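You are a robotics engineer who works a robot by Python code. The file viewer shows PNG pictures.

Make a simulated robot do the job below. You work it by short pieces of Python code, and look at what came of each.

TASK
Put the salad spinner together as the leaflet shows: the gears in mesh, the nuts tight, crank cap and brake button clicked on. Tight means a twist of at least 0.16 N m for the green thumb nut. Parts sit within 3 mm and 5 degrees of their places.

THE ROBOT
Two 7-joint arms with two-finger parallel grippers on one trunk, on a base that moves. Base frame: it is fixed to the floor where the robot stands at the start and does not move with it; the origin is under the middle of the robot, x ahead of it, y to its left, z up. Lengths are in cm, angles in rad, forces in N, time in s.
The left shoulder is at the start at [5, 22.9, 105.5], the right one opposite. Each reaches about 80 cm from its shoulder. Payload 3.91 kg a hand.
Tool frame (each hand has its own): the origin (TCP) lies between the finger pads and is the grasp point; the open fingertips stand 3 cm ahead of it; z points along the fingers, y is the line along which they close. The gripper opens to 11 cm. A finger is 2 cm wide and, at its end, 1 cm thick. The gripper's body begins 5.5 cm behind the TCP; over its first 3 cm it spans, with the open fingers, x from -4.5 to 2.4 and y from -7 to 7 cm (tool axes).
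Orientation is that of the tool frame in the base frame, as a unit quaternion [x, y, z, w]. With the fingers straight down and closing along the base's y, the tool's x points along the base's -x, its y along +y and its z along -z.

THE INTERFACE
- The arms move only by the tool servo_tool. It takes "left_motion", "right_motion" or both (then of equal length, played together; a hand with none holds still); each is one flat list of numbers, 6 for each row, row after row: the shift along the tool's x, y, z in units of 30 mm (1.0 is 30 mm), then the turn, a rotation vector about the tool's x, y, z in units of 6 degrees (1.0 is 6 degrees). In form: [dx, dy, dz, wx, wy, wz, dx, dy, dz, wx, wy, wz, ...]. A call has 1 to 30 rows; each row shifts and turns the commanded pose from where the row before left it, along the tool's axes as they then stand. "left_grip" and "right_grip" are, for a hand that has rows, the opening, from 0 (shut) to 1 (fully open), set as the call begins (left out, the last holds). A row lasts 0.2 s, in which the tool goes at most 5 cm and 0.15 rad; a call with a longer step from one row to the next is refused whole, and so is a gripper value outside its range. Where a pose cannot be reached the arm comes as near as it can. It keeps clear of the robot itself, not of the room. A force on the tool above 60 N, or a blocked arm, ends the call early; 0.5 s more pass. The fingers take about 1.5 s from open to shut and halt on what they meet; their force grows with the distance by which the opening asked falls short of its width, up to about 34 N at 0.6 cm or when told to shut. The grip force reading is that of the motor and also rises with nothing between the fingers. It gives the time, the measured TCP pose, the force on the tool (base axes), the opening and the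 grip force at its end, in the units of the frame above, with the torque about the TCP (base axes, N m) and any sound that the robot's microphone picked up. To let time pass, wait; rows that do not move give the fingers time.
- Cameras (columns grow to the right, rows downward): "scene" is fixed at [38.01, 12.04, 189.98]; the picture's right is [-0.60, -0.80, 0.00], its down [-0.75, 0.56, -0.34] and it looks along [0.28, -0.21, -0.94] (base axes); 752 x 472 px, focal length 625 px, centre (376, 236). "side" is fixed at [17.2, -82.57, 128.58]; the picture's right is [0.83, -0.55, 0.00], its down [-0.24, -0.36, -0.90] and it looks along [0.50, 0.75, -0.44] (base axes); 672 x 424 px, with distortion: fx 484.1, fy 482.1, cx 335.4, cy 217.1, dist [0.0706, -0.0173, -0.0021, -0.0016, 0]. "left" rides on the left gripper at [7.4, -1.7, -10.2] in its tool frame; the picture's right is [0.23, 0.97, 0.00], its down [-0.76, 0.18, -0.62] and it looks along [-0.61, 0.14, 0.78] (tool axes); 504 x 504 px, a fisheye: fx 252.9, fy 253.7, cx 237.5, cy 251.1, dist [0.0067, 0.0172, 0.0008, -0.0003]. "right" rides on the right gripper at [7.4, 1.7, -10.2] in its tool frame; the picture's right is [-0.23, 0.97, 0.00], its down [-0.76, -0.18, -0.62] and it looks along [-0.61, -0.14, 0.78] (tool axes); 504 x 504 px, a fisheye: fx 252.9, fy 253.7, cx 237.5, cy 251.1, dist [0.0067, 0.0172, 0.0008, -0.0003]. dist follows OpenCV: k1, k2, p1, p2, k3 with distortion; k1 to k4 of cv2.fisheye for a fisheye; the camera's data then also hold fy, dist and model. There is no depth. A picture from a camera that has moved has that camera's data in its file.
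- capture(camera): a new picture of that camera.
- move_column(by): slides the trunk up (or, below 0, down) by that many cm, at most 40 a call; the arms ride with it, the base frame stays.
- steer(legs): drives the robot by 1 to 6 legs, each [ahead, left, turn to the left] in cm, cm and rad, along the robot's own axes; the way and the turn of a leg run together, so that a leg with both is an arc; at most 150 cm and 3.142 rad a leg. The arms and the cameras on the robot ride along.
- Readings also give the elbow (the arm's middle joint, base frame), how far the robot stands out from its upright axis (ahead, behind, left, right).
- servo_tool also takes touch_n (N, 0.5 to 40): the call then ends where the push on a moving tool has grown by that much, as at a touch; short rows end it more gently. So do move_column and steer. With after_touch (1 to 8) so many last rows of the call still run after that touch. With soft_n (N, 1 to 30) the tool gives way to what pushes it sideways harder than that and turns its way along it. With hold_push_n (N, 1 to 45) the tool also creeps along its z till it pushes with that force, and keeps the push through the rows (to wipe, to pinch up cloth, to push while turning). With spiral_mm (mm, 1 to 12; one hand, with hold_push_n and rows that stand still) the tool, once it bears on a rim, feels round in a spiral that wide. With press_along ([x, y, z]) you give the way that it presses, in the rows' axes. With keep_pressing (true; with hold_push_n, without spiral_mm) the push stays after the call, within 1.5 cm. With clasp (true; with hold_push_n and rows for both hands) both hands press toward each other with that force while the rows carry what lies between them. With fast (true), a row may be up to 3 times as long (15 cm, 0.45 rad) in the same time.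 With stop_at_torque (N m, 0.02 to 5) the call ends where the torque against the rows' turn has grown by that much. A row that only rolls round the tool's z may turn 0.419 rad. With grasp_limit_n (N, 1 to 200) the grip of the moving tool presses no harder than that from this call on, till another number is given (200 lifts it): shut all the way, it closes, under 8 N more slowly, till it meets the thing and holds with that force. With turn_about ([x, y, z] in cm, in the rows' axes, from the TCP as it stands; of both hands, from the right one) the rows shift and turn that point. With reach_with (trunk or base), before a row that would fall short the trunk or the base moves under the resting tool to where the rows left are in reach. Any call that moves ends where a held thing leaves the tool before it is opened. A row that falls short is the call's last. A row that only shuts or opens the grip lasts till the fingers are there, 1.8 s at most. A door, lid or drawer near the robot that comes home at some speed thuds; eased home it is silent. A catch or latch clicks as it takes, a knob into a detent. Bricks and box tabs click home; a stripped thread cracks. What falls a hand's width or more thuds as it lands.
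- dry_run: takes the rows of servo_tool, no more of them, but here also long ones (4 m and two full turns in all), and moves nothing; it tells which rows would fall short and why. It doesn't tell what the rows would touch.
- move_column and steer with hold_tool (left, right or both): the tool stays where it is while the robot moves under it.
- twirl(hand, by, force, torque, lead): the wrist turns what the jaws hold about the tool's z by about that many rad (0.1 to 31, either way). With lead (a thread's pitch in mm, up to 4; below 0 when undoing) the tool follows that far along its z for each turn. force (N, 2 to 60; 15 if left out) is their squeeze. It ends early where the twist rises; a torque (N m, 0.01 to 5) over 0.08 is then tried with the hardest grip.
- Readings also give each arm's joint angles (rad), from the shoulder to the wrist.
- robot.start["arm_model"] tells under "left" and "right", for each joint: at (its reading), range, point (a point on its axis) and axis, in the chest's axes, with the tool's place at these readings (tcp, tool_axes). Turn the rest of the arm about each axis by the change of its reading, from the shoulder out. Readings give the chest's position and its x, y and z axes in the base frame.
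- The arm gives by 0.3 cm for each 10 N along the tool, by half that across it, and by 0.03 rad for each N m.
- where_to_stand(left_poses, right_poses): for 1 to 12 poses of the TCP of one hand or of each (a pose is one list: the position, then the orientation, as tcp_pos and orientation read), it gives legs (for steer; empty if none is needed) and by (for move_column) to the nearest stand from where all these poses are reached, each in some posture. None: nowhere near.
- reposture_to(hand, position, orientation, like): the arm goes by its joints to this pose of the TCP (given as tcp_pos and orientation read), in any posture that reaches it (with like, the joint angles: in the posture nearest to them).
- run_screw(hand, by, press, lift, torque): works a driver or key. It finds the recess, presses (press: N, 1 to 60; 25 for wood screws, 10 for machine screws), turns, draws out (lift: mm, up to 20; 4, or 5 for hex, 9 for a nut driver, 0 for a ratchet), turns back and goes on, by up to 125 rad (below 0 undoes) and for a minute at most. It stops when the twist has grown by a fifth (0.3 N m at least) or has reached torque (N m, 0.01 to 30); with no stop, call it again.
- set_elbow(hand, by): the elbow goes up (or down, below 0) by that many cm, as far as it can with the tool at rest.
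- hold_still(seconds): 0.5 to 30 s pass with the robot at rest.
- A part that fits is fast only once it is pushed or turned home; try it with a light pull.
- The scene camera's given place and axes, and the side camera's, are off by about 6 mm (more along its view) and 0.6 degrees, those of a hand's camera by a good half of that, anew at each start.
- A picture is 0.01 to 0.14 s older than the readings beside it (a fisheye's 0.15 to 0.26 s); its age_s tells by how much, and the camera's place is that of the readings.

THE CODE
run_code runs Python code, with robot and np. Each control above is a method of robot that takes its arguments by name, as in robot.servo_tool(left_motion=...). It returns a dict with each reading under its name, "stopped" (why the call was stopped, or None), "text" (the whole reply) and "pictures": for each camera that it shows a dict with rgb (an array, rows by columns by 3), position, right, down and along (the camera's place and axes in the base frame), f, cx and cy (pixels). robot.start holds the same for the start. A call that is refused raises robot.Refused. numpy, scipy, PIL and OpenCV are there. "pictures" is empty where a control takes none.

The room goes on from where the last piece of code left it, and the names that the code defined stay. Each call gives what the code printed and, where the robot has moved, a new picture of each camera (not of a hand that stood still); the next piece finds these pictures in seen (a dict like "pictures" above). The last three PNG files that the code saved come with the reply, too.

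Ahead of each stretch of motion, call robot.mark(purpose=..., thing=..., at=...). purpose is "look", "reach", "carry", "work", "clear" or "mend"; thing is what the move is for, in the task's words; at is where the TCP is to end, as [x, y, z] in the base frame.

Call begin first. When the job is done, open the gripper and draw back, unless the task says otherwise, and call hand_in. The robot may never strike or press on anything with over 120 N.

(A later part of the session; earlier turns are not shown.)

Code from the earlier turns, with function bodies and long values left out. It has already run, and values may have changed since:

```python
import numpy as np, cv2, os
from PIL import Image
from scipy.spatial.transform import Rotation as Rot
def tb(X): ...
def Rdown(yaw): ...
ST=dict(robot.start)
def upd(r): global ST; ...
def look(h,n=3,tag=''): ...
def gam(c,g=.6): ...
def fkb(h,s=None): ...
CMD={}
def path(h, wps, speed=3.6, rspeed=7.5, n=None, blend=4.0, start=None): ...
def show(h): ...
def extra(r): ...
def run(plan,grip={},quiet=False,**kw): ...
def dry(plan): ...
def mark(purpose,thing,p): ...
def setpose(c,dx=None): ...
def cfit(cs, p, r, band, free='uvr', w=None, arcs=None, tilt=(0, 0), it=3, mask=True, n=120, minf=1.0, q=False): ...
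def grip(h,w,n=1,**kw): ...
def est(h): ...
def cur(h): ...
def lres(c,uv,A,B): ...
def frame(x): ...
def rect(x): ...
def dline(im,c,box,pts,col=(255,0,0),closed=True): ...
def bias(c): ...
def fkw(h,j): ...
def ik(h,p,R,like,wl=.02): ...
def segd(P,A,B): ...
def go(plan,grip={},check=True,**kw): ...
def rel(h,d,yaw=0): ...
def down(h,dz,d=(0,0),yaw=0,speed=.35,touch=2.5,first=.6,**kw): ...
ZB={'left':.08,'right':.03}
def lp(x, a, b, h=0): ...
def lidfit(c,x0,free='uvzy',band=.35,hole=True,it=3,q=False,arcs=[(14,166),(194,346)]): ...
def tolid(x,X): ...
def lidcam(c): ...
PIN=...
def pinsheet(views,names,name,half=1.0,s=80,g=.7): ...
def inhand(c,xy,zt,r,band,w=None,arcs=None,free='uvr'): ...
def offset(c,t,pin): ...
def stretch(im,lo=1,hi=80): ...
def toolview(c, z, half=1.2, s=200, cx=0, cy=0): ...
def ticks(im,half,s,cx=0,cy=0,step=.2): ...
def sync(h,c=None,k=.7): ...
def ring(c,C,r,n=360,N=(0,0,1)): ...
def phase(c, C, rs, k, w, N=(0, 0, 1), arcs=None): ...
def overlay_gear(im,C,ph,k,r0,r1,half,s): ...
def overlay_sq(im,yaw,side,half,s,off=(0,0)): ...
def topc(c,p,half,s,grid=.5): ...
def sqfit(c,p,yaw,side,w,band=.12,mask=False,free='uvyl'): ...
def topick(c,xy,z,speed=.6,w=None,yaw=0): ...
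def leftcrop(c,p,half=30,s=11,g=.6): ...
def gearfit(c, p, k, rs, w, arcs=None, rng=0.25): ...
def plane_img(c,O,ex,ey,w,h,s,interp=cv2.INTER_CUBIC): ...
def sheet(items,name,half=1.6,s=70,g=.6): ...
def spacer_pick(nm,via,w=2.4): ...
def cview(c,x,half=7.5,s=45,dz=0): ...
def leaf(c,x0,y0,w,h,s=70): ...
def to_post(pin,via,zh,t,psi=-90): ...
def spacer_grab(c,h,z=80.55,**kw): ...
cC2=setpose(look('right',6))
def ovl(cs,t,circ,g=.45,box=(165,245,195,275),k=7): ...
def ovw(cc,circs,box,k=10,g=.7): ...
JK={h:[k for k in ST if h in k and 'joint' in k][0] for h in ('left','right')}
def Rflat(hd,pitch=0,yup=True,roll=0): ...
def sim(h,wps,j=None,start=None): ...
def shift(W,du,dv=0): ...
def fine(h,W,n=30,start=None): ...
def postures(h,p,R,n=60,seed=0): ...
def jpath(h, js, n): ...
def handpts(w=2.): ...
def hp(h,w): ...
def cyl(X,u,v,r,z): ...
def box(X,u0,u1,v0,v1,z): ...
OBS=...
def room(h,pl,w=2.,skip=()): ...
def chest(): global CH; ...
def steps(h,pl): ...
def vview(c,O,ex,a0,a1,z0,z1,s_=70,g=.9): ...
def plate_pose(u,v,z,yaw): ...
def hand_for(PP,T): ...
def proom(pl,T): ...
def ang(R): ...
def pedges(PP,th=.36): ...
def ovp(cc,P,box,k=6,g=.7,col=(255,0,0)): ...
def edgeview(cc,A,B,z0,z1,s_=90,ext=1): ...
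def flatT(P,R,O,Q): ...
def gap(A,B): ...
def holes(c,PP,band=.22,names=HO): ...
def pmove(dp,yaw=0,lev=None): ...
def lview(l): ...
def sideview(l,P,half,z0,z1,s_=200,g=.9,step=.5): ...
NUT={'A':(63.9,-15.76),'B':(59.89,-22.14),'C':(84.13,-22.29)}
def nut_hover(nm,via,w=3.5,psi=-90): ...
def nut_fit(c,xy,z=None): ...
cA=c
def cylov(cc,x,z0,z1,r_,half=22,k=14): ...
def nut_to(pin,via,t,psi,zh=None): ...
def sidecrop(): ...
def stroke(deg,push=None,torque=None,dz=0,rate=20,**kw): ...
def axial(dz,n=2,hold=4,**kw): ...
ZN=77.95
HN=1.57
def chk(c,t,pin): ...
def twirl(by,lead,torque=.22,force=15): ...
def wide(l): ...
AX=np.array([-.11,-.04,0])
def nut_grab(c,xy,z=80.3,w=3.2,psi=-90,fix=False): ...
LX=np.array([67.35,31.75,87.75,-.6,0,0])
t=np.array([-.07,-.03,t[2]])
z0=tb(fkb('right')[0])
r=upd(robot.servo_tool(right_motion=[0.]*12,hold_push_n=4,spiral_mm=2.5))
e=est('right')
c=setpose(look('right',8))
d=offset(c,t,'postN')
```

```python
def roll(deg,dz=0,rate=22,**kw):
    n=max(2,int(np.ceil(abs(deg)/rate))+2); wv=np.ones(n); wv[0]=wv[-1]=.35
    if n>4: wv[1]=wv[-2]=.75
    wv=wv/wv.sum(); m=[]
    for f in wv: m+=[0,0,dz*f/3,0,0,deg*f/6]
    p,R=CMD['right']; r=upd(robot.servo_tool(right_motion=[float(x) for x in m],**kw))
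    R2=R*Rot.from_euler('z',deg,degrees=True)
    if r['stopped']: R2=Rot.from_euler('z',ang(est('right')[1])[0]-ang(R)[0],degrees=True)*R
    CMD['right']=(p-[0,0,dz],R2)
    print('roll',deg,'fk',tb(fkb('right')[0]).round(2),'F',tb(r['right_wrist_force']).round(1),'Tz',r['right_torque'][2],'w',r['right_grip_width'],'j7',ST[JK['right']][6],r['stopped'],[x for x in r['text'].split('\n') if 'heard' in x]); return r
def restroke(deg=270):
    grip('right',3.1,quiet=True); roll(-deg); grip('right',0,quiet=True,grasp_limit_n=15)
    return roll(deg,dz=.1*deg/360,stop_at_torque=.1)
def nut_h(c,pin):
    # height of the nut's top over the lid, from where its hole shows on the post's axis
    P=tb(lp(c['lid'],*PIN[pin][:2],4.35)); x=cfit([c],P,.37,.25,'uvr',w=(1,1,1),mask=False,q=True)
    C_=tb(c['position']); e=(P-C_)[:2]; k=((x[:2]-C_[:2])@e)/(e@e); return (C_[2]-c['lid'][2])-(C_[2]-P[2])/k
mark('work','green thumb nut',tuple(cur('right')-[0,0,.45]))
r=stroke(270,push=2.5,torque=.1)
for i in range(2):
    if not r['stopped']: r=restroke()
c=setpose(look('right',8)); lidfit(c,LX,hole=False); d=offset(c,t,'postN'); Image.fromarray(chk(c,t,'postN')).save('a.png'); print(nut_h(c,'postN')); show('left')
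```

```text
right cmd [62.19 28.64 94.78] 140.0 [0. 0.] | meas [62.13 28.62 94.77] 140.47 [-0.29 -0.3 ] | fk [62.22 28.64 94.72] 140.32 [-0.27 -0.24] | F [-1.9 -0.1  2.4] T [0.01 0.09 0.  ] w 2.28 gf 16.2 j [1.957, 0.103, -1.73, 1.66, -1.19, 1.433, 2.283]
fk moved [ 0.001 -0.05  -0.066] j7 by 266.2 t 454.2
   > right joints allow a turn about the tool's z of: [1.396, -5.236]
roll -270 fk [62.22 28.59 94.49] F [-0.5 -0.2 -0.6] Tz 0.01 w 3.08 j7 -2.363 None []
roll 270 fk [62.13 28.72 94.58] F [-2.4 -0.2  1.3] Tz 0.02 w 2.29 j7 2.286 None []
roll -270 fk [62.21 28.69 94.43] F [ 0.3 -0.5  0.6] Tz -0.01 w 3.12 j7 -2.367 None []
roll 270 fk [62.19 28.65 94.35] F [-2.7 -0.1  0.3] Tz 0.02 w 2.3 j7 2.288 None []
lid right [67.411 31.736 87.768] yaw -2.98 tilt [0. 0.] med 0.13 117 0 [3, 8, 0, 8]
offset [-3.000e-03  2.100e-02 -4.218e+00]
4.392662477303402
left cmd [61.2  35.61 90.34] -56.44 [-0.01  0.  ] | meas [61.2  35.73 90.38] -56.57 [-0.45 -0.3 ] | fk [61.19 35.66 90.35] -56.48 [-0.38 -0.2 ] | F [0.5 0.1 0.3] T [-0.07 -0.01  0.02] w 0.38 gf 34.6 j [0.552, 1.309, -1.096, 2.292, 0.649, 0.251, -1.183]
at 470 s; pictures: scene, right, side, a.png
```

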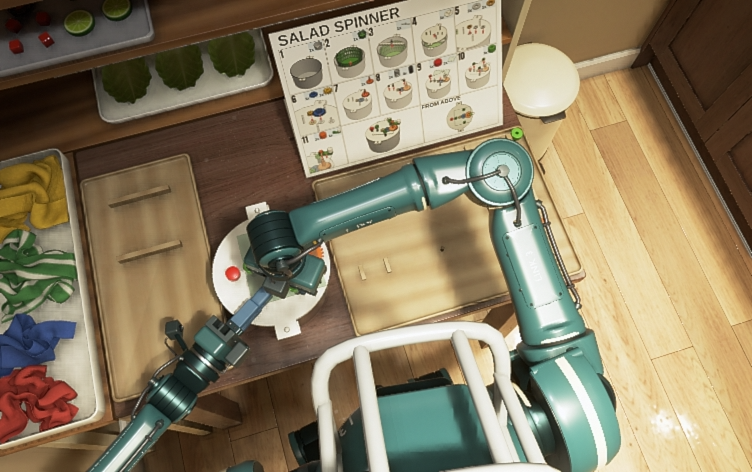

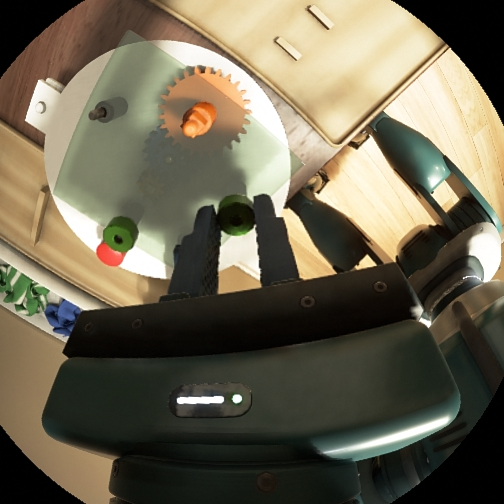

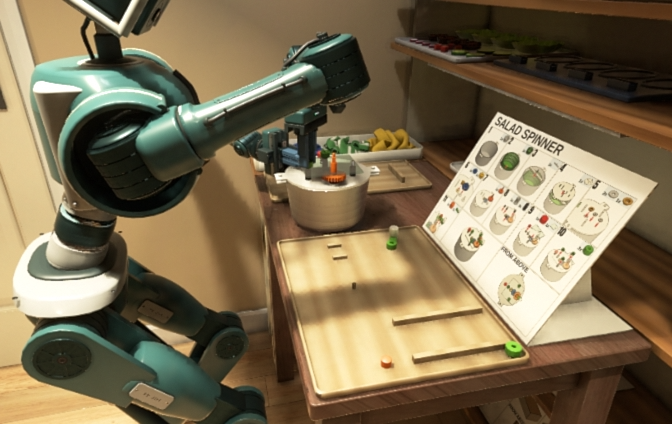

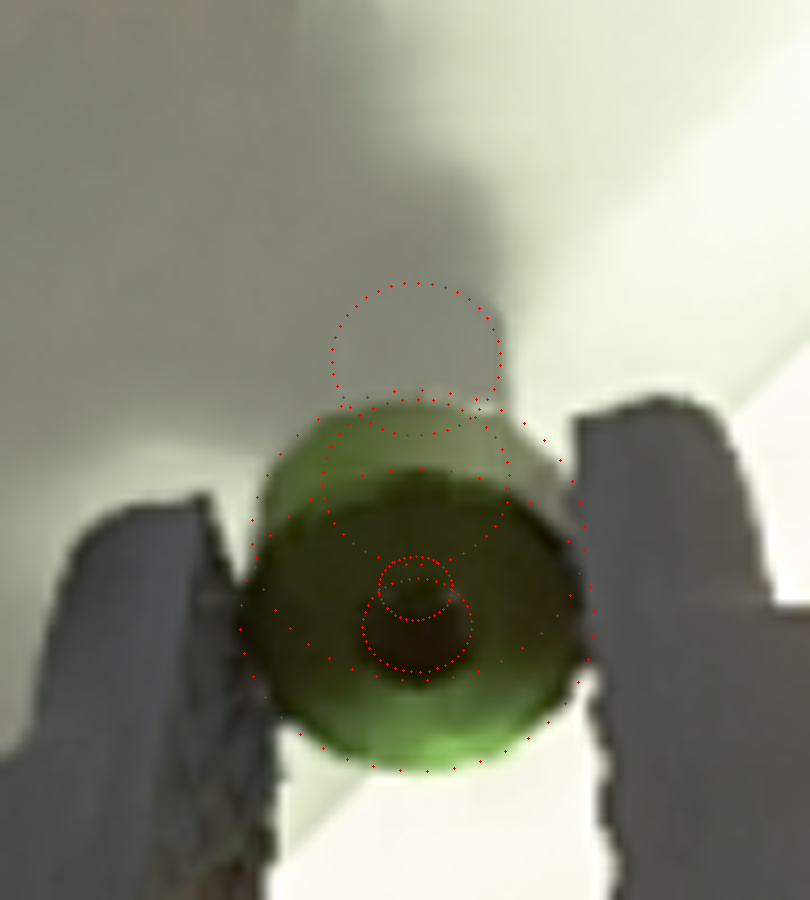

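```python
for i in range(2):
    if not r['stopped']: r=restroke()
c=setpose(look('right',8)); lidfit(c,LX,hole=False); print(nut_h(c,'postN'))
r=twirl(9,.95)
c=setpose(look('right',8)); lidfit(c,LX,hole=False); print(nut_h(c,'postN')); sidecrop().save('b.png')
l=setpose(look('left',12)); Image.fromarray(wide(l)).save('a.png')
```

```text
roll -270 fk [62.2  28.72 94.48] F [0.9 0.7 0.2] Tz -0.01 w 3.08 j7 -2.361 None []
roll 270 fk [62.01 28.63 94.25] F [-2.5 -0.6  0.8] Tz 0.02 w 2.28 j7 2.295 None []
roll -270 fk [62.19 28.58 94.22] F [0.3 0.3 0.7] Tz -0.01 w 3.09 j7 -2.356 None []
roll 270 fk [62.1  28.6  94.22] F [-2.5 -0.1  0.3] Tz 0.03 w 2.3 j7 2.297 None []
lid right [67.401 31.719 87.761] yaw 2.94 tilt [0. 0.] med 0.15 120 0 [0, 8, 0, 4]
4.137294663745278
right cmd [62.13 28.47 94.13] -149.04 [0. 0.] | meas [62.16 28.45 94.13] -149.05 [-0.21 -0.35] | fk [62.1  28.48 94.08] -149.03 [-0.21 -0.42] | F [ 0.4  0.4 -0.1] T [ 0.    0.02 -0.01] w 3.66 gf 0.1 j [2.005, 0.091, -1.796, 1.667, -1.145, 1.372, 1.033]
left cmd [61.2  35.61 90.34] -56.44 [-0.01  0.  ] | meas [61.19 35.72 90.37] -56.41 [-0.33  0.04] | fk [61.12 35.55 90.33] -56.53 [-0.27 -0.08] | F [-0.  -1.4  0.7] T [-0.01 -0.11  0.01] w 0.38 gf 33.8 j [0.553, 1.309, -1.098, 2.292, 0.646, 0.25, -1.183]
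fk moved [ 0.    -0.121 -0.139] took 33.7
   > left_mean force: [-0.2, -0.22, -0.17]
   > right_mean force: [0.16, -0.02, 0.09]
   > fingers rolled: 5.061
   > strokes: 4
the twist at the wrist rose to the torque asked for
lid right [67.247 31.743 87.788] yaw -0.35 tilt [0. 0.] med 0.13 104 0 [8, 0, 0, 0]
4.20450403738282
at 520 s; pictures: scene, right, side, b.png, a.png
```

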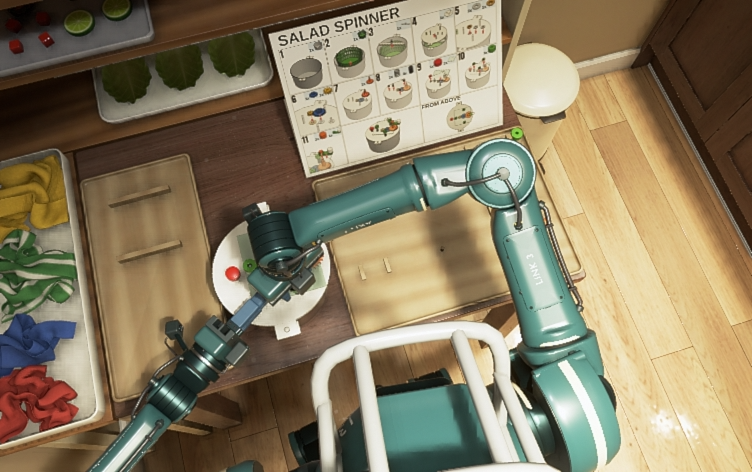

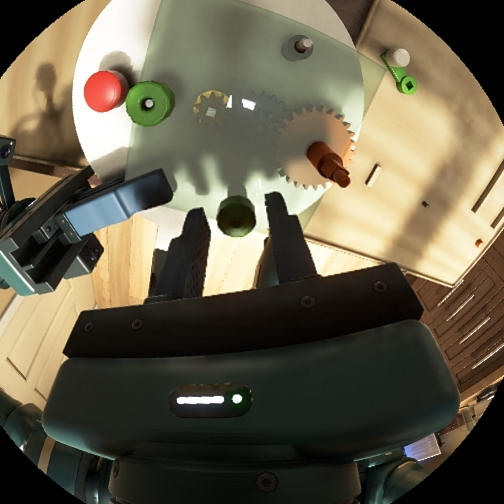

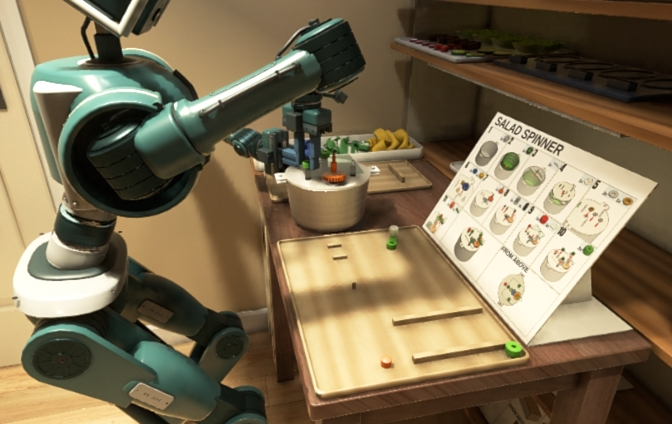

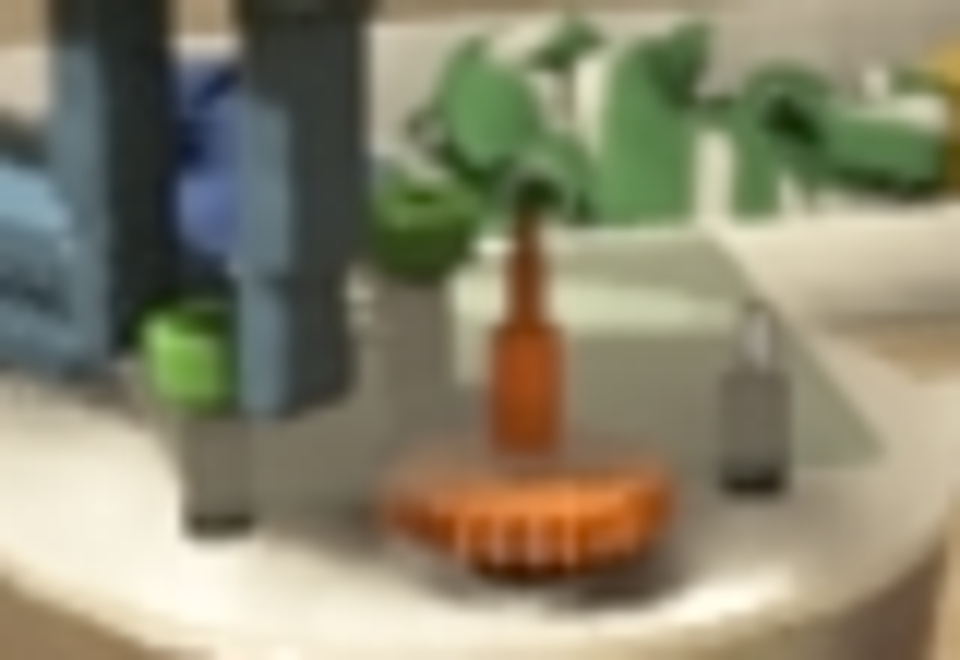

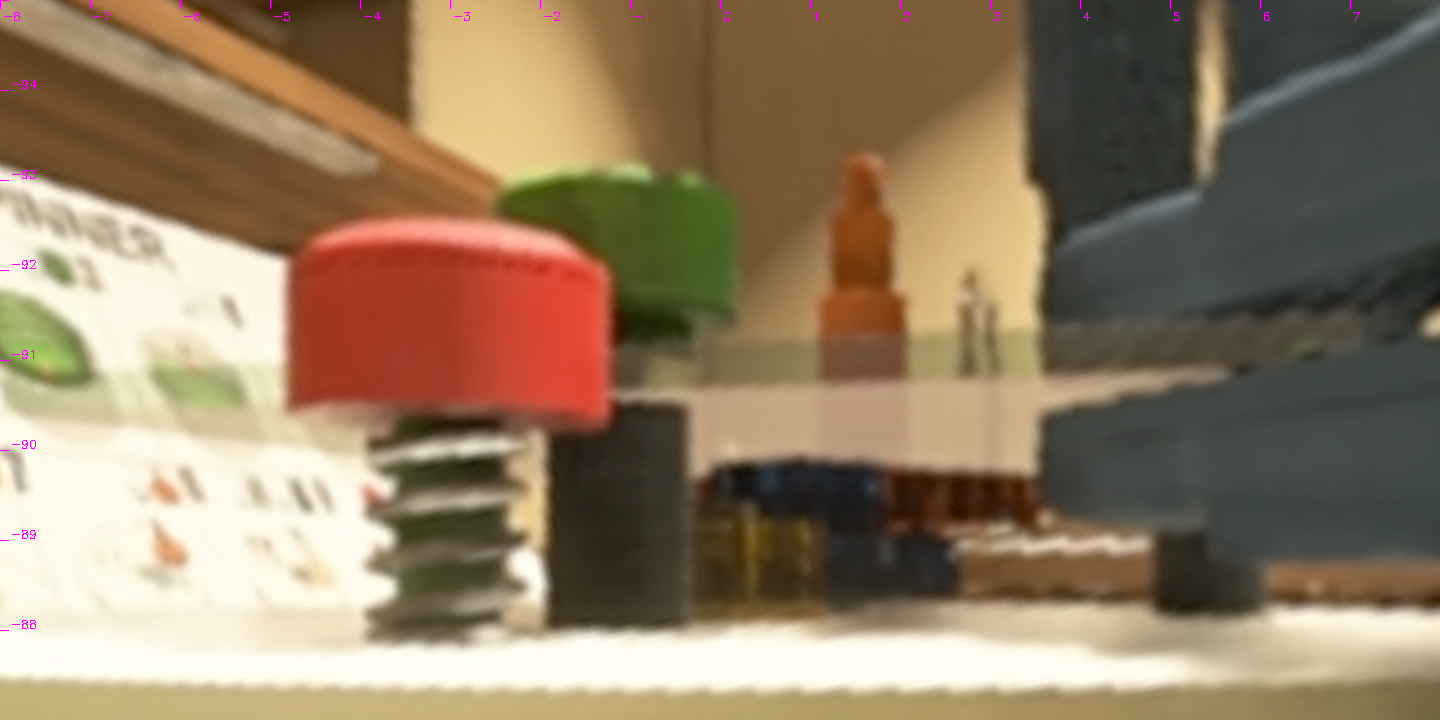

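```python
mark('clear','green thumb nut',(62.1,28.5,98))
e=est('right'); CMD['right']=(e[0],e[1]); p0=cur('right'); ps=ang(CMD['right'][1])[0]
c=nut_hover('C',[(p0+[0,0,4.5],Rdown(ps)),((64,19,99.5),None),((81,-16,94),Rdown(-92))],w=3.3); h=nut_fit(c,NUT['C'])
Image.fromarray(np.hstack([topc(gam(cc,.8),(84.3,-22.3,77.2),3,90) for cc in (c,cC2,cA)])).save('b.png')
```

```text
right room {'table': (np.float64(3.2), 22), 'bowl': (np.float64(3.4), 0), 'tabs': (np.float64(2.6), 0), 'shaft': (np.float64(2.0), 3), 'ogear': (np.float64(1.7), 0), 'pN': (np.float64(1.1), 0), 'leaf': (np.float64(2.7), 22)}
right cmd [ 84.13 -22.29  82.8 ] -90.0 [0. 0.] | meas [ 84.03 -22.22  82.85] -90.09 [-0.35  0.1 ] | fk [ 84.04 -22.18  82.93] -89.94 [-0.07  0.1 ] | F [-0.3 -0.7  0.6] T [ 0.   -0.01  0.02] w 3.33 gf 0.1 j [1.623, 0.925, -1.829, 0.981, -1.421, 1.41, -1.44]
t 525.7 stopped None chest [ 25.04  19.83 105.95]
   > left_mean force: [0.14, 0.05, -0.13]
   > right_mean force: [-0.04, -0.12, -0.1]
   > right joints allow a turn about the tool's z of: [4.363, -1.571]
circle [ 83.991 -22.198  77.95 ] r 0.419 tilt [0. 0.] n [120] med 0.12
circle [ 83.99  -22.199  77.95 ] r 0.42 tilt [0. 0.] n [120] med 0.05
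at 526 s; pictures: scene, right, side, a.png, b.png
```

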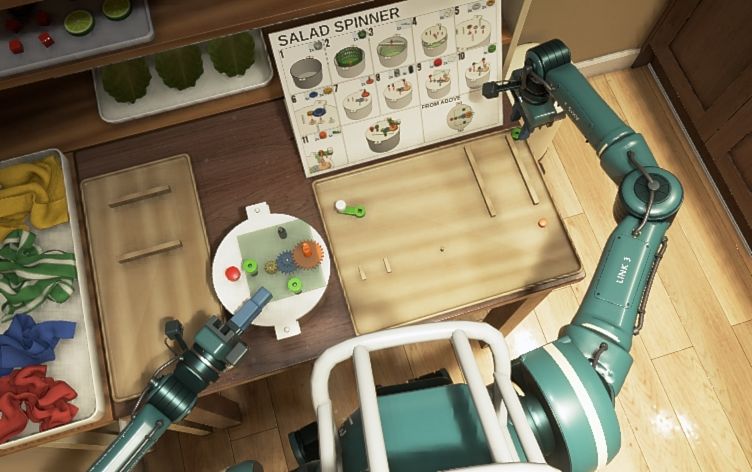

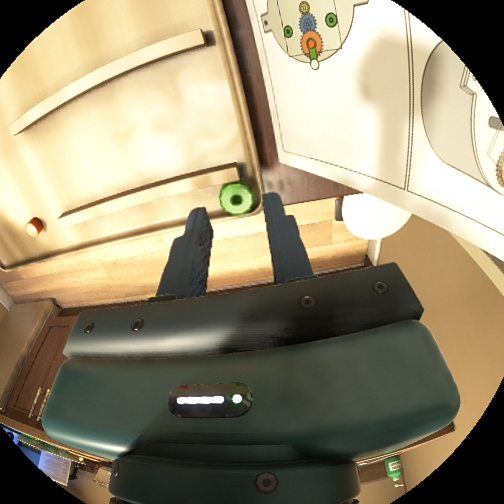

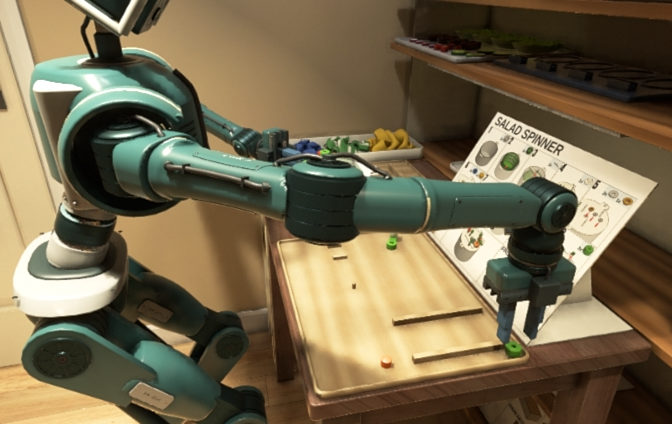

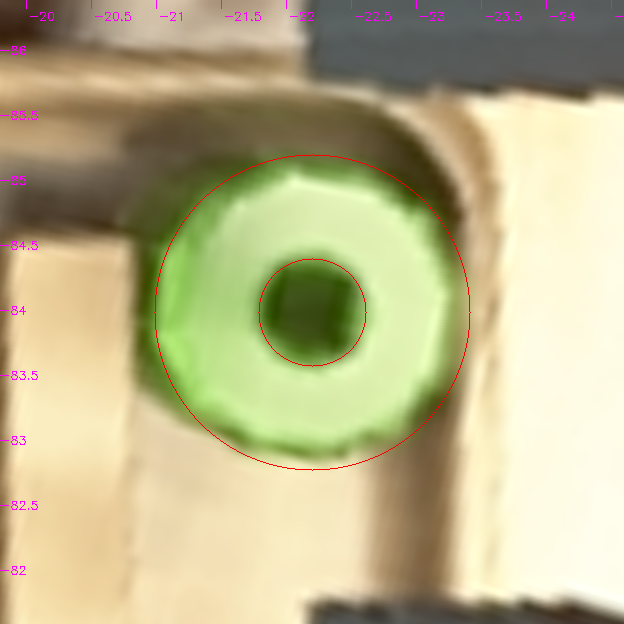

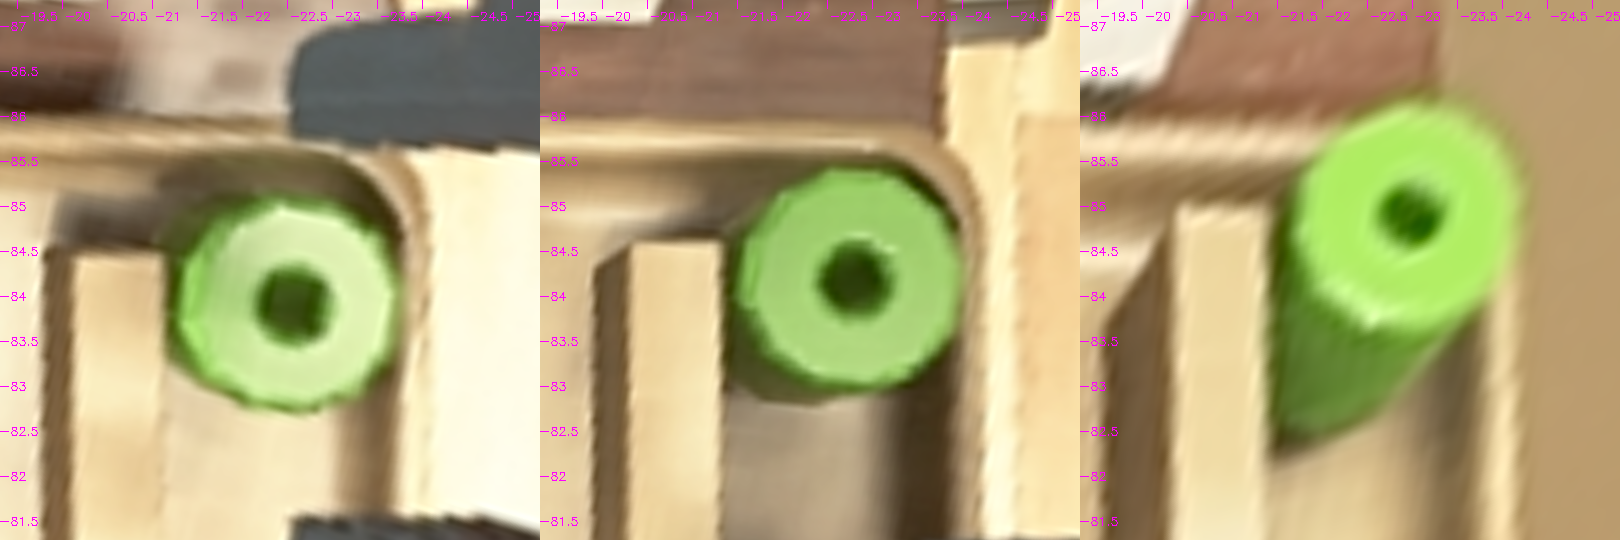

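```python
CMD['right']=(c['P'],CMD['right'][1]); R_=Rdown(-90); A=np.array([h[0]+.04,h[1]-.05,80.5])
r=run({'right':path('right',[(A+[0,0,1.5],R_),(A,R_)],speed=.5,rspeed=3,blend=.5)},{'right':3.1},touch_n=3,quiet=True); print(r['stopped'])
if not r['stopped']:
    r=grip('right',0,grasp_limit_n=18)
    c2=setpose(look('right',6)); zt=tb(c2['P'])[2]-ZN
    t,x=inhand(c2,(0.05,-.04),zt,.38,.2,(1,1,1)); ovl([c2],t,((0,1.17),(0,.37),(1.15,1.17)),g=.7,box=(170,250,195,275),k=9)
```

```text
None
right cmd [ 84.03 -22.25  80.5 ] -90.0 [0. 0.] | meas [ 84.01 -22.53  80.45] -89.93 [ 0.09 -0.07] | fk [ 83.98 -22.33  80.54] -90.07 [ 0.1  -0.07] | F [ 0.4  0.5 -0.2] T [-0.03 -0.04  0.03] w 2.3 gf 16.0 j [1.574, 0.92, -1.829, 0.97, -1.424, 1.36, -1.443]
t 528.4 stopped None chest [ 25.04  19.82 105.95]
   > left_mean force: [-0.21, 0.06, -0.08]
   > right_mean force: [0.06, -0.6, 0.26]
   > right joints allow a turn about the tool's z of: [4.363, -1.571]
in hand [ 0.067 -0.063  2.526] r 0.45
at 528 s; pictures: scene, right, side, a.png
```

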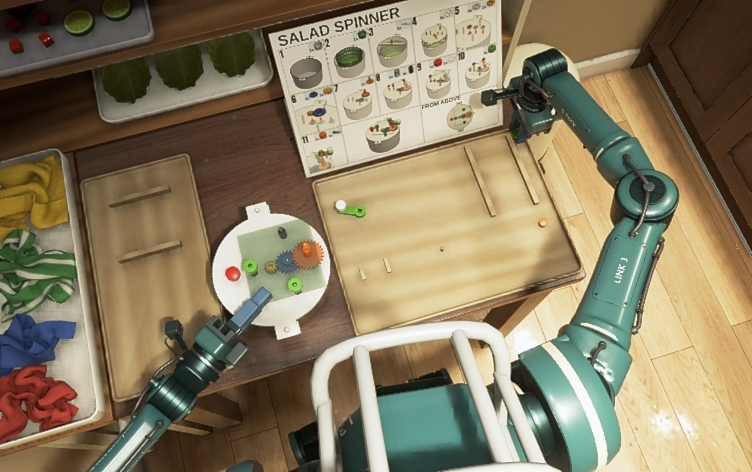

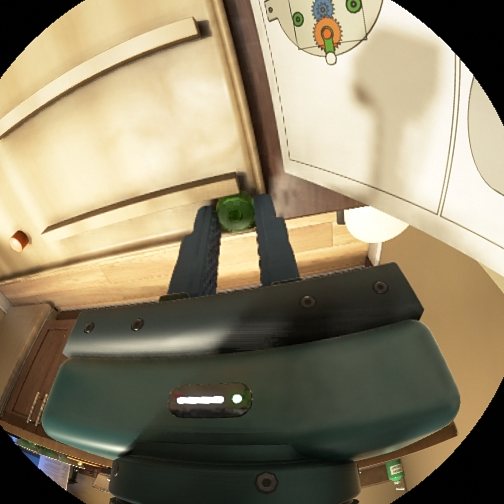

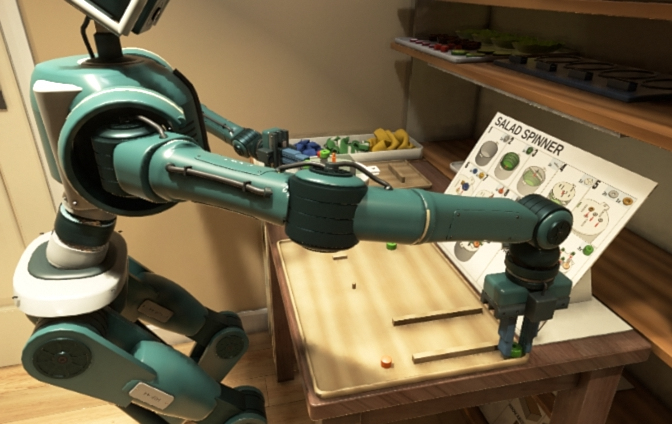

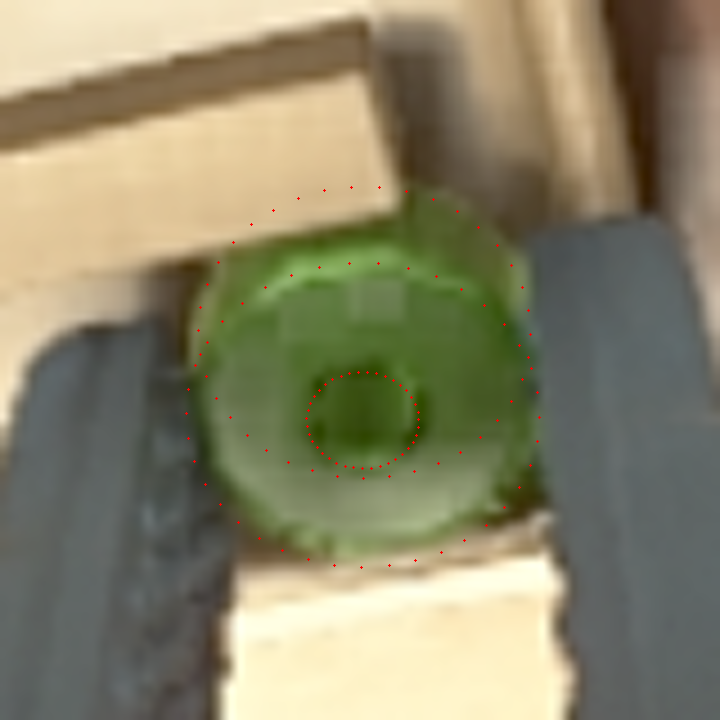

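```python
import inspect
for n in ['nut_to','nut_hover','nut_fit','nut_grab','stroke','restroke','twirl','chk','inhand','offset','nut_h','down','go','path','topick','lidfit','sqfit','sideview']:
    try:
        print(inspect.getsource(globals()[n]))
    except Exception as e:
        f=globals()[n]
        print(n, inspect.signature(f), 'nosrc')
print(t, LX, PIN)
show()
```

```text
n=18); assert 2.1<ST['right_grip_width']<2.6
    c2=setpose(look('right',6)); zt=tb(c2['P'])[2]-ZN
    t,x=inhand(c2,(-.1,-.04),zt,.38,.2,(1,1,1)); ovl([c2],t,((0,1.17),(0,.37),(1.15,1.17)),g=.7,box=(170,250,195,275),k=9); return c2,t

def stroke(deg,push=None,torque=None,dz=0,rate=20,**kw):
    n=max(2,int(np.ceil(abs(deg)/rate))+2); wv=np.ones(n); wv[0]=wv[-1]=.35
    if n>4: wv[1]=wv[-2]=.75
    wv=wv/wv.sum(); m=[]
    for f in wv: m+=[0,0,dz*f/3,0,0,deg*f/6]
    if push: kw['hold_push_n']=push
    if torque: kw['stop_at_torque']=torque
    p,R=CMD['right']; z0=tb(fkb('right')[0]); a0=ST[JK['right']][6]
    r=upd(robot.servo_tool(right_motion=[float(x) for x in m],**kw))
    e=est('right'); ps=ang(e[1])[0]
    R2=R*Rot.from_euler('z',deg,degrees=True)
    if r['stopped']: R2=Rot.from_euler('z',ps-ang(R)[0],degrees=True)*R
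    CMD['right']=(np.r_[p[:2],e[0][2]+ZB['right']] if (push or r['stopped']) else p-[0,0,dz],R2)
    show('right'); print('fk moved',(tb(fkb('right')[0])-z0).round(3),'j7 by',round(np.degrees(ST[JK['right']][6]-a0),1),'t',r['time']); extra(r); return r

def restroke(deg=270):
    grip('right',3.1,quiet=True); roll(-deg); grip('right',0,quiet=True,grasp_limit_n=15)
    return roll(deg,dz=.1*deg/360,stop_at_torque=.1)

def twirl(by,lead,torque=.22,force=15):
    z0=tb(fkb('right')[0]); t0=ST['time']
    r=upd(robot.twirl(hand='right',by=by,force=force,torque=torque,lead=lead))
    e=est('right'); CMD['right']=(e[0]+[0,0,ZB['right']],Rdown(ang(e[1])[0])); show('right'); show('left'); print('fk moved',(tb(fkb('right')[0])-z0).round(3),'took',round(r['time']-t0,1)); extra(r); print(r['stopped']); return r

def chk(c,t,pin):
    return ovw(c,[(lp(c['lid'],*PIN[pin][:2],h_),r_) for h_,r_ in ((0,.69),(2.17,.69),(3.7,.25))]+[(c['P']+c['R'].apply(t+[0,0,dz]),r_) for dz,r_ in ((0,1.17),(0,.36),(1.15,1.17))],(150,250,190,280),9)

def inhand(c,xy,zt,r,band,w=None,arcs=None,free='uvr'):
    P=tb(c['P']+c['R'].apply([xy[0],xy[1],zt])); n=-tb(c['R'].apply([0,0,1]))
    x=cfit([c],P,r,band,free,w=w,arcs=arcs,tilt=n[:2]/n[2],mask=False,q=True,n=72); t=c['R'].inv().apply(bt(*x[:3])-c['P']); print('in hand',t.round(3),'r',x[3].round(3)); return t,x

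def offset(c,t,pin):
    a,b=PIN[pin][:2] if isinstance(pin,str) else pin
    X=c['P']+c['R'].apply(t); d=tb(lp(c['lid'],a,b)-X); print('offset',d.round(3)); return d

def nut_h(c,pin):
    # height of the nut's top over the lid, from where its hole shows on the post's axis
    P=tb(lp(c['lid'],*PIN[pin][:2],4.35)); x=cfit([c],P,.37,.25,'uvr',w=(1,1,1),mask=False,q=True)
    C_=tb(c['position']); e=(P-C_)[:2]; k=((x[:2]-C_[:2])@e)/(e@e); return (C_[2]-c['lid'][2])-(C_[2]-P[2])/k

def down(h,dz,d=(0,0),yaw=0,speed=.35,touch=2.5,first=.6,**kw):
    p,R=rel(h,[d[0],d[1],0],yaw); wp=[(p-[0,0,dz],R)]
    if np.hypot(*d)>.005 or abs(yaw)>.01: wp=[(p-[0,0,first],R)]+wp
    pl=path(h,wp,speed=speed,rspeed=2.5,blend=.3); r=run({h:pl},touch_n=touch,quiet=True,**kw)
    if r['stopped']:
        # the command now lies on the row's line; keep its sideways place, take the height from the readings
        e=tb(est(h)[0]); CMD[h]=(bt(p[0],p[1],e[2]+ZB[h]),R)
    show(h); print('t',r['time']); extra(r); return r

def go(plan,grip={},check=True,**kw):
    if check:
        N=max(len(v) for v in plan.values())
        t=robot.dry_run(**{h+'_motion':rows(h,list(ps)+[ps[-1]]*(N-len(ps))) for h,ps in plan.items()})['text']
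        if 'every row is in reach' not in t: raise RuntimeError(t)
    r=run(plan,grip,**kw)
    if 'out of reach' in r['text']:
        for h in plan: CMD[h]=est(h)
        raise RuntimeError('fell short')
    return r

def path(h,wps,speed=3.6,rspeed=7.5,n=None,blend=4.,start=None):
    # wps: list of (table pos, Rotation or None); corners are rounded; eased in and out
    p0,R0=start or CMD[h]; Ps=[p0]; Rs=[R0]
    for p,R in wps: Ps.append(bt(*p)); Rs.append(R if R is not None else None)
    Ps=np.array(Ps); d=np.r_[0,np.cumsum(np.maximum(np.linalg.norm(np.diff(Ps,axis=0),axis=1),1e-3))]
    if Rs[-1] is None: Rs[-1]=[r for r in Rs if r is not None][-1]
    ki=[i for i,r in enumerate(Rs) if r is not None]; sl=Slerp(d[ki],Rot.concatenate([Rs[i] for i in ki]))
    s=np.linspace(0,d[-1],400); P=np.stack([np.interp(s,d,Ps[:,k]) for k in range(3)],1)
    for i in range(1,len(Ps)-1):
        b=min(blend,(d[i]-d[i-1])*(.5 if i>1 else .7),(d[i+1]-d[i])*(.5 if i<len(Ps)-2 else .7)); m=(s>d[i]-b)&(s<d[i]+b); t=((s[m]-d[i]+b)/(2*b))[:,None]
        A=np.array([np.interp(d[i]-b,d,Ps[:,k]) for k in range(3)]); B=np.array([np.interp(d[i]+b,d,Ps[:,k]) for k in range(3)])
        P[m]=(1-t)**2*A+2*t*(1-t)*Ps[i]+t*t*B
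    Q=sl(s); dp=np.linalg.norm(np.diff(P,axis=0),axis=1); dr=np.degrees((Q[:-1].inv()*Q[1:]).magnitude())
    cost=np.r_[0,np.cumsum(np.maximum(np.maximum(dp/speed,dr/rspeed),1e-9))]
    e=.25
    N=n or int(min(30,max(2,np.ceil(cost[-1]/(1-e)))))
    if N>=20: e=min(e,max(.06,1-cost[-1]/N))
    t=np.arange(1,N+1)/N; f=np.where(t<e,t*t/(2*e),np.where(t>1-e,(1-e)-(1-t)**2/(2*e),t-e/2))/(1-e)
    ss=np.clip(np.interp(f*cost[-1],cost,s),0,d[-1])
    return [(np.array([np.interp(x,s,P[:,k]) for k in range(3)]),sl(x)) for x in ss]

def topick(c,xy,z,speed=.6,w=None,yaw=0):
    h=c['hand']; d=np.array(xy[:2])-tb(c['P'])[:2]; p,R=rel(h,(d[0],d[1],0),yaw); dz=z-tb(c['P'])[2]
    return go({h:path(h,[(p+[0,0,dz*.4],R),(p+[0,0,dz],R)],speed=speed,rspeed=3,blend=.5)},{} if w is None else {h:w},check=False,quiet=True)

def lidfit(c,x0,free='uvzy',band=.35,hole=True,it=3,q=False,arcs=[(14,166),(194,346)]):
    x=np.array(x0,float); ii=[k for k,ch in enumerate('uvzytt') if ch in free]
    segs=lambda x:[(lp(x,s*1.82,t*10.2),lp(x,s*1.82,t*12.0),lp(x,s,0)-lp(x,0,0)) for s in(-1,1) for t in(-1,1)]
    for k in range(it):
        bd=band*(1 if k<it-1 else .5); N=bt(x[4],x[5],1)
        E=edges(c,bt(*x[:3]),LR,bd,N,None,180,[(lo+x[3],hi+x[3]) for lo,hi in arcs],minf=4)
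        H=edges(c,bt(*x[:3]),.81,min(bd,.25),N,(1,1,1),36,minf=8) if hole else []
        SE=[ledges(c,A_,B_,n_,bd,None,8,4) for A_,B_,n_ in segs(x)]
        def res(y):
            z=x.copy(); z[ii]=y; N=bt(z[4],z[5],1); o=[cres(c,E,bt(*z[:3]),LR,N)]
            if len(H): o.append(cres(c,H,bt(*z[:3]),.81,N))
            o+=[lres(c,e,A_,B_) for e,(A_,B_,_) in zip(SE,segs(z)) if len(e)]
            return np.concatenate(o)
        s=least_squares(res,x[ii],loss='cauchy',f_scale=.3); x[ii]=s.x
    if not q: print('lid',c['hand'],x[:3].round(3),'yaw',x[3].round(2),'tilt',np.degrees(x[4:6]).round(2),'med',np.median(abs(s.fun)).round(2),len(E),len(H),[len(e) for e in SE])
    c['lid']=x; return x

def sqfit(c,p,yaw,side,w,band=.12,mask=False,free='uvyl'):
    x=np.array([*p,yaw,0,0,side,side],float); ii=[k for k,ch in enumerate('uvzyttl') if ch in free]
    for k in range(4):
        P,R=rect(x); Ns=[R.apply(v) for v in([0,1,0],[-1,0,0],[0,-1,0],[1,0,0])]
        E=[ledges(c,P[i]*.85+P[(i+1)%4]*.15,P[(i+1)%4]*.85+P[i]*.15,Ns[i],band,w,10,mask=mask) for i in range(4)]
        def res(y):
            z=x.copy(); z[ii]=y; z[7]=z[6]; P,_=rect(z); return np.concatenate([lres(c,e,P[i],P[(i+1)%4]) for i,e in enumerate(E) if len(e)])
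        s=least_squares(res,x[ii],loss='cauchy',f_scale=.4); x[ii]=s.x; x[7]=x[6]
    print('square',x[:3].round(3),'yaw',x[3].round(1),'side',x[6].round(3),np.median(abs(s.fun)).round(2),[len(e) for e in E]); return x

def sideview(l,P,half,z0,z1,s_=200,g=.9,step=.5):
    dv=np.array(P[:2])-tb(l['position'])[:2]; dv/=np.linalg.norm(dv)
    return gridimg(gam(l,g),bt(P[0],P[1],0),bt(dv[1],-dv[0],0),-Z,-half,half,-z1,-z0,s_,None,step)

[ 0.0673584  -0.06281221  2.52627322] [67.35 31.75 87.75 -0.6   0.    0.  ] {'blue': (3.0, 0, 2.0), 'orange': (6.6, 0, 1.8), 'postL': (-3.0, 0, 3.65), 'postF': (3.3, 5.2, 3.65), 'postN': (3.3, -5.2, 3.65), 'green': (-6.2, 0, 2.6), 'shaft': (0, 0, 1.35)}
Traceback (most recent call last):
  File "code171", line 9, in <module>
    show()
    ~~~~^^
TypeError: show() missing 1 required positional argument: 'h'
at 528 s; pictures: none, as the robot has not moved
```

```python
show('right'); show('left')
```

```text
right cmd [ 84.03 -22.25  80.5 ] -90.0 [0. 0.] | meas [ 84.01 -22.53  80.45] -89.93 [ 0.09 -0.07] | fk [ 83.98 -22.33  80.54] -90.07 [ 0.1  -0.07] | F [ 0.4  0.5 -0.2] T [-0.03 -0.04  0.03] w 2.3 gf 16.0 j [1.574, 0.92, -1.829, 0.97, -1.424, 1.36, -1.443]
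left cmd [61.2  35.61 90.34] -56.44 [-0.01  0.  ] | meas [61.19 35.72 90.36] -56.41 [-0.33  0.04] | fk [61.14 35.69 90.31] -56.51 [-0.23 -0.11] | F [-0.3 -0.1  0.3] T [-0.05 -0.1   0.02] w 0.38 gf 34.2 j [0.55, 1.307, -1.1, 2.288, 0.644, 0.253, -1.185]
at 528 s; pictures: none, as the robot has not moved
```

```python
print(OBS.keys(), HN, ZB, AX)
s=setpose(look('scene',3)); Image.fromarray(np.clip(gam(s,.8)['rgb'],0,255).astype(np.uint8)).resize((1504,944),Image.BICUBIC).save('a.png')
c=setpose(look('right',4)); Image.fromarray(np.clip(gam(c,.7)['rgb'],0,255).astype(np.uint8)).resize((1008,1008),Image.BICUBIC).save('b.png')
```

```text
dict_keys(['table', 'rim', 'bowl', 'tabs', 'shaft', 'ogear', 'pL', 'pF', 'pN', 'stem', 'leaf']) 1.57 {'left': 0.08, 'right': 0.03} [-0.11 -0.04  0.  ]
at 528 s; pictures: a.png, b.png
```

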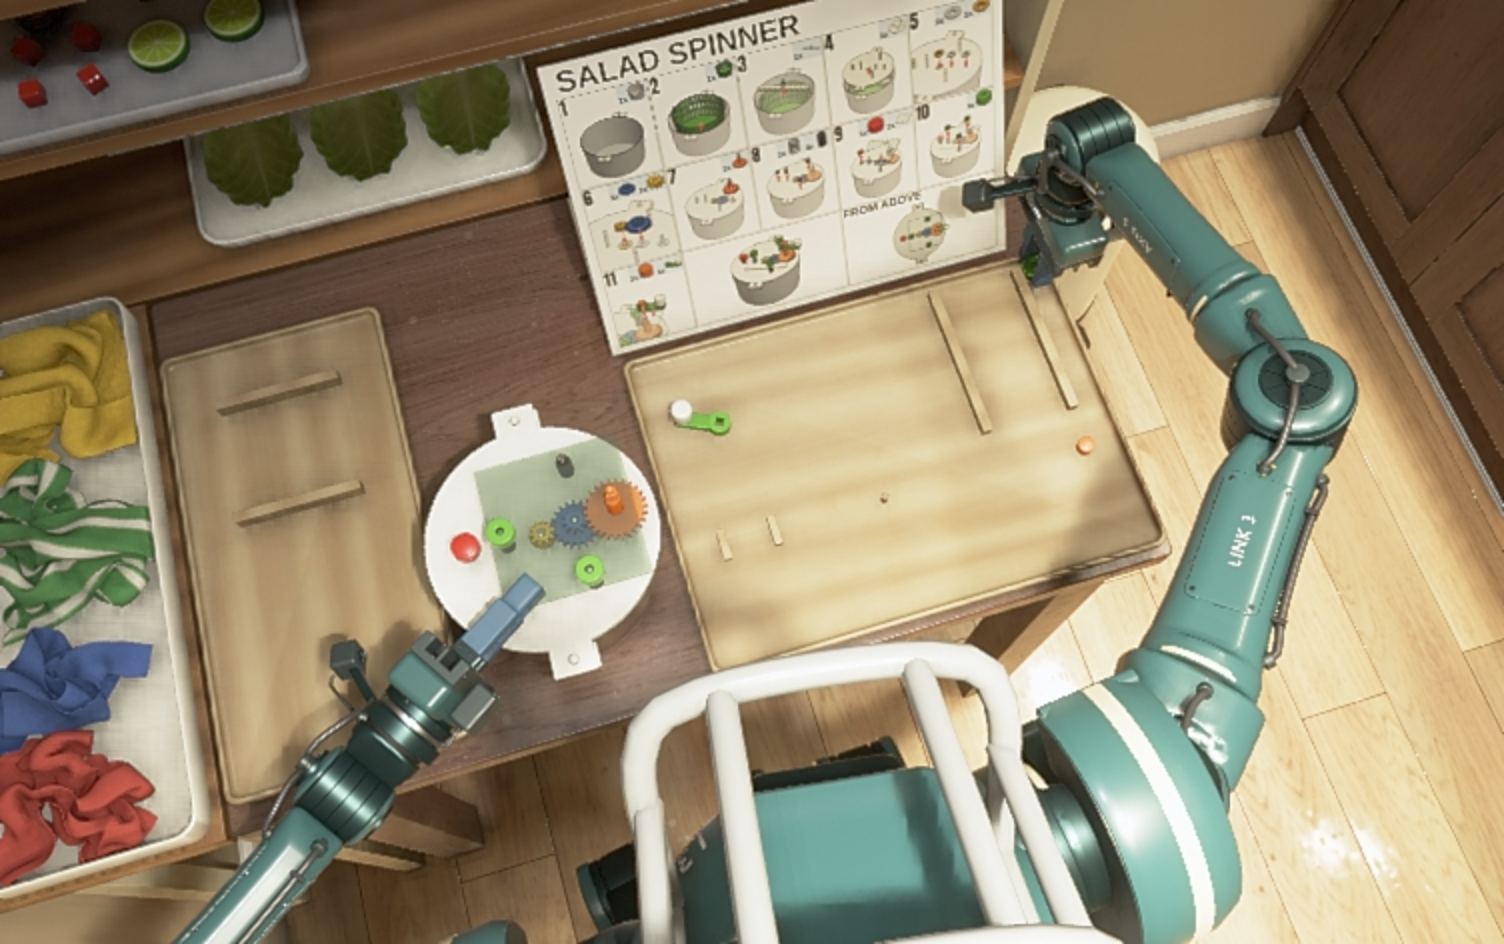

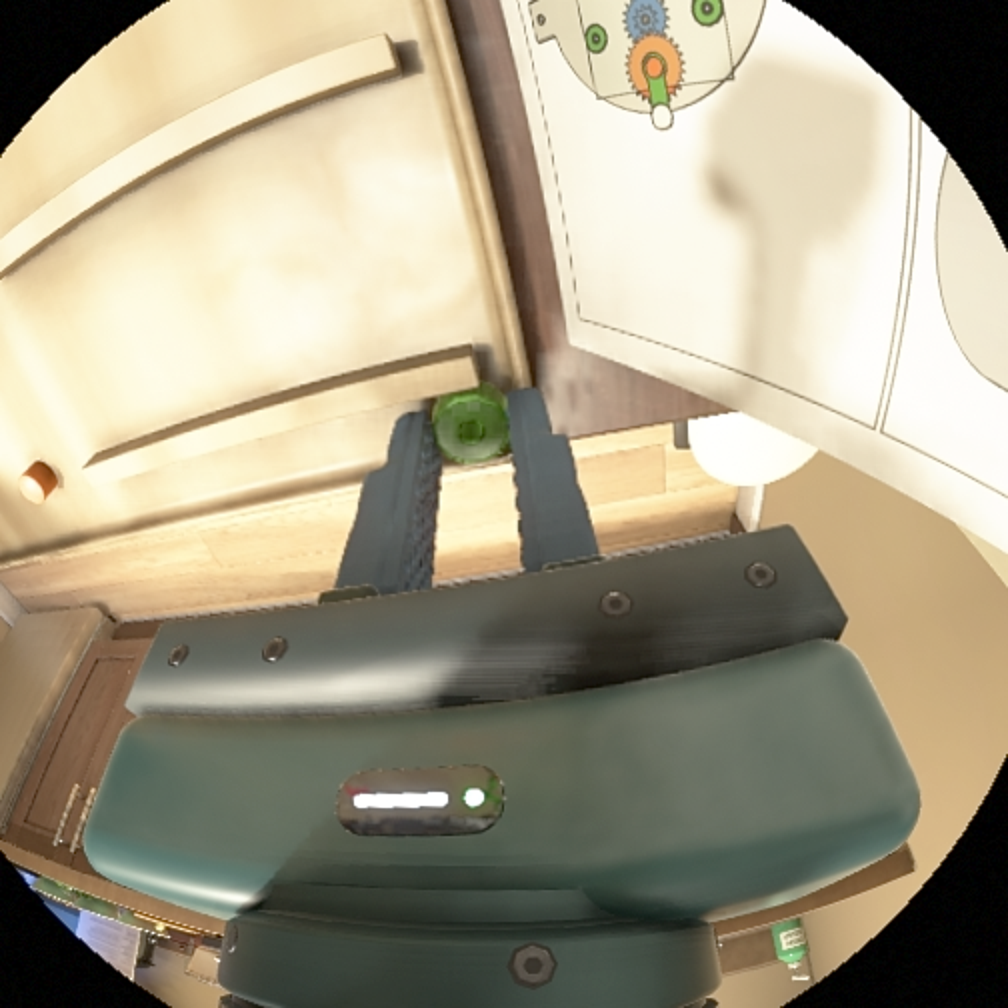

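```python
via=[((84.0,-22.25,85.5),Rdown(-90)),((79,-14,93),None),((76,8,99.5),None),((75,21,100.3),None)]
zh=87.75+3.7+.45+t[2]+HN
T_=tb(lp(LX,*PIN['postF'][:2])); A=np.array([*T_[:2],zh])
pl=path('right',via+[(A+[0,0,1.8],Rdown(45)),(A,Rdown(45))],speed=3.9,rspeed=8,blend=4); room('right',pl,2.4); steps('right',pl)
for p,R in pl: print(tb(p).round(1),round(ang(R)[0]),end=' | ')
print(); print(dry({'right':pl}))
```

```text
right room {'table': (np.float64(1.2), 0), 'tabs': (np.float64(4.2), 24), 'shaft': (np.float64(3.9), 20), 'ogear': (np.float64(3.9), 24), 'pF': (np.float64(1.5), 24), 'leaf': (np.float64(1.7), 0)}
right 25 max step 3.31 0.138
[ 84.  -22.2  80.8] -90 | [ 84.  -22.2  81.7] -90 | [ 84.  -22.2  83.3] -90 | [ 83.6 -21.6  85.3] -90 | [ 82.9 -20.5  87. ] -84 | [ 81.8 -18.6  88.8] -77 | [ 80.4 -16.3  90.9] -69 | [ 79.3 -13.9  92.6] -61 | [ 78.6 -11.   93.9] -53 | [78.2 -7.9 94.8] -45 | [77.7 -4.7 95.7] -38 | [77.3 -1.6 96.7] -30 | [76.9  1.6 97.6] -22 | [76.4  4.7 98.5] -14 | [76.1  7.9 99.3] -6 | [75.8 11.2 99.7] 2 | [75.5 14.5 99.9] 10 | [ 75.2  17.8 100.1] 18 | [74.8 20.9 99.9] 26 | [74.1 23.7 99.4] 32 | [73.4 25.8 98.7] 38 | [72.8 27.5 98.1] 43 | [72.6 28.3 97.2] 45 | [72.5 28.4 96.3] 45 | [72.5 28.4 96. ] 45 | 
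25 every row is in reach
None
at 528 s; pictures: scene, side
```

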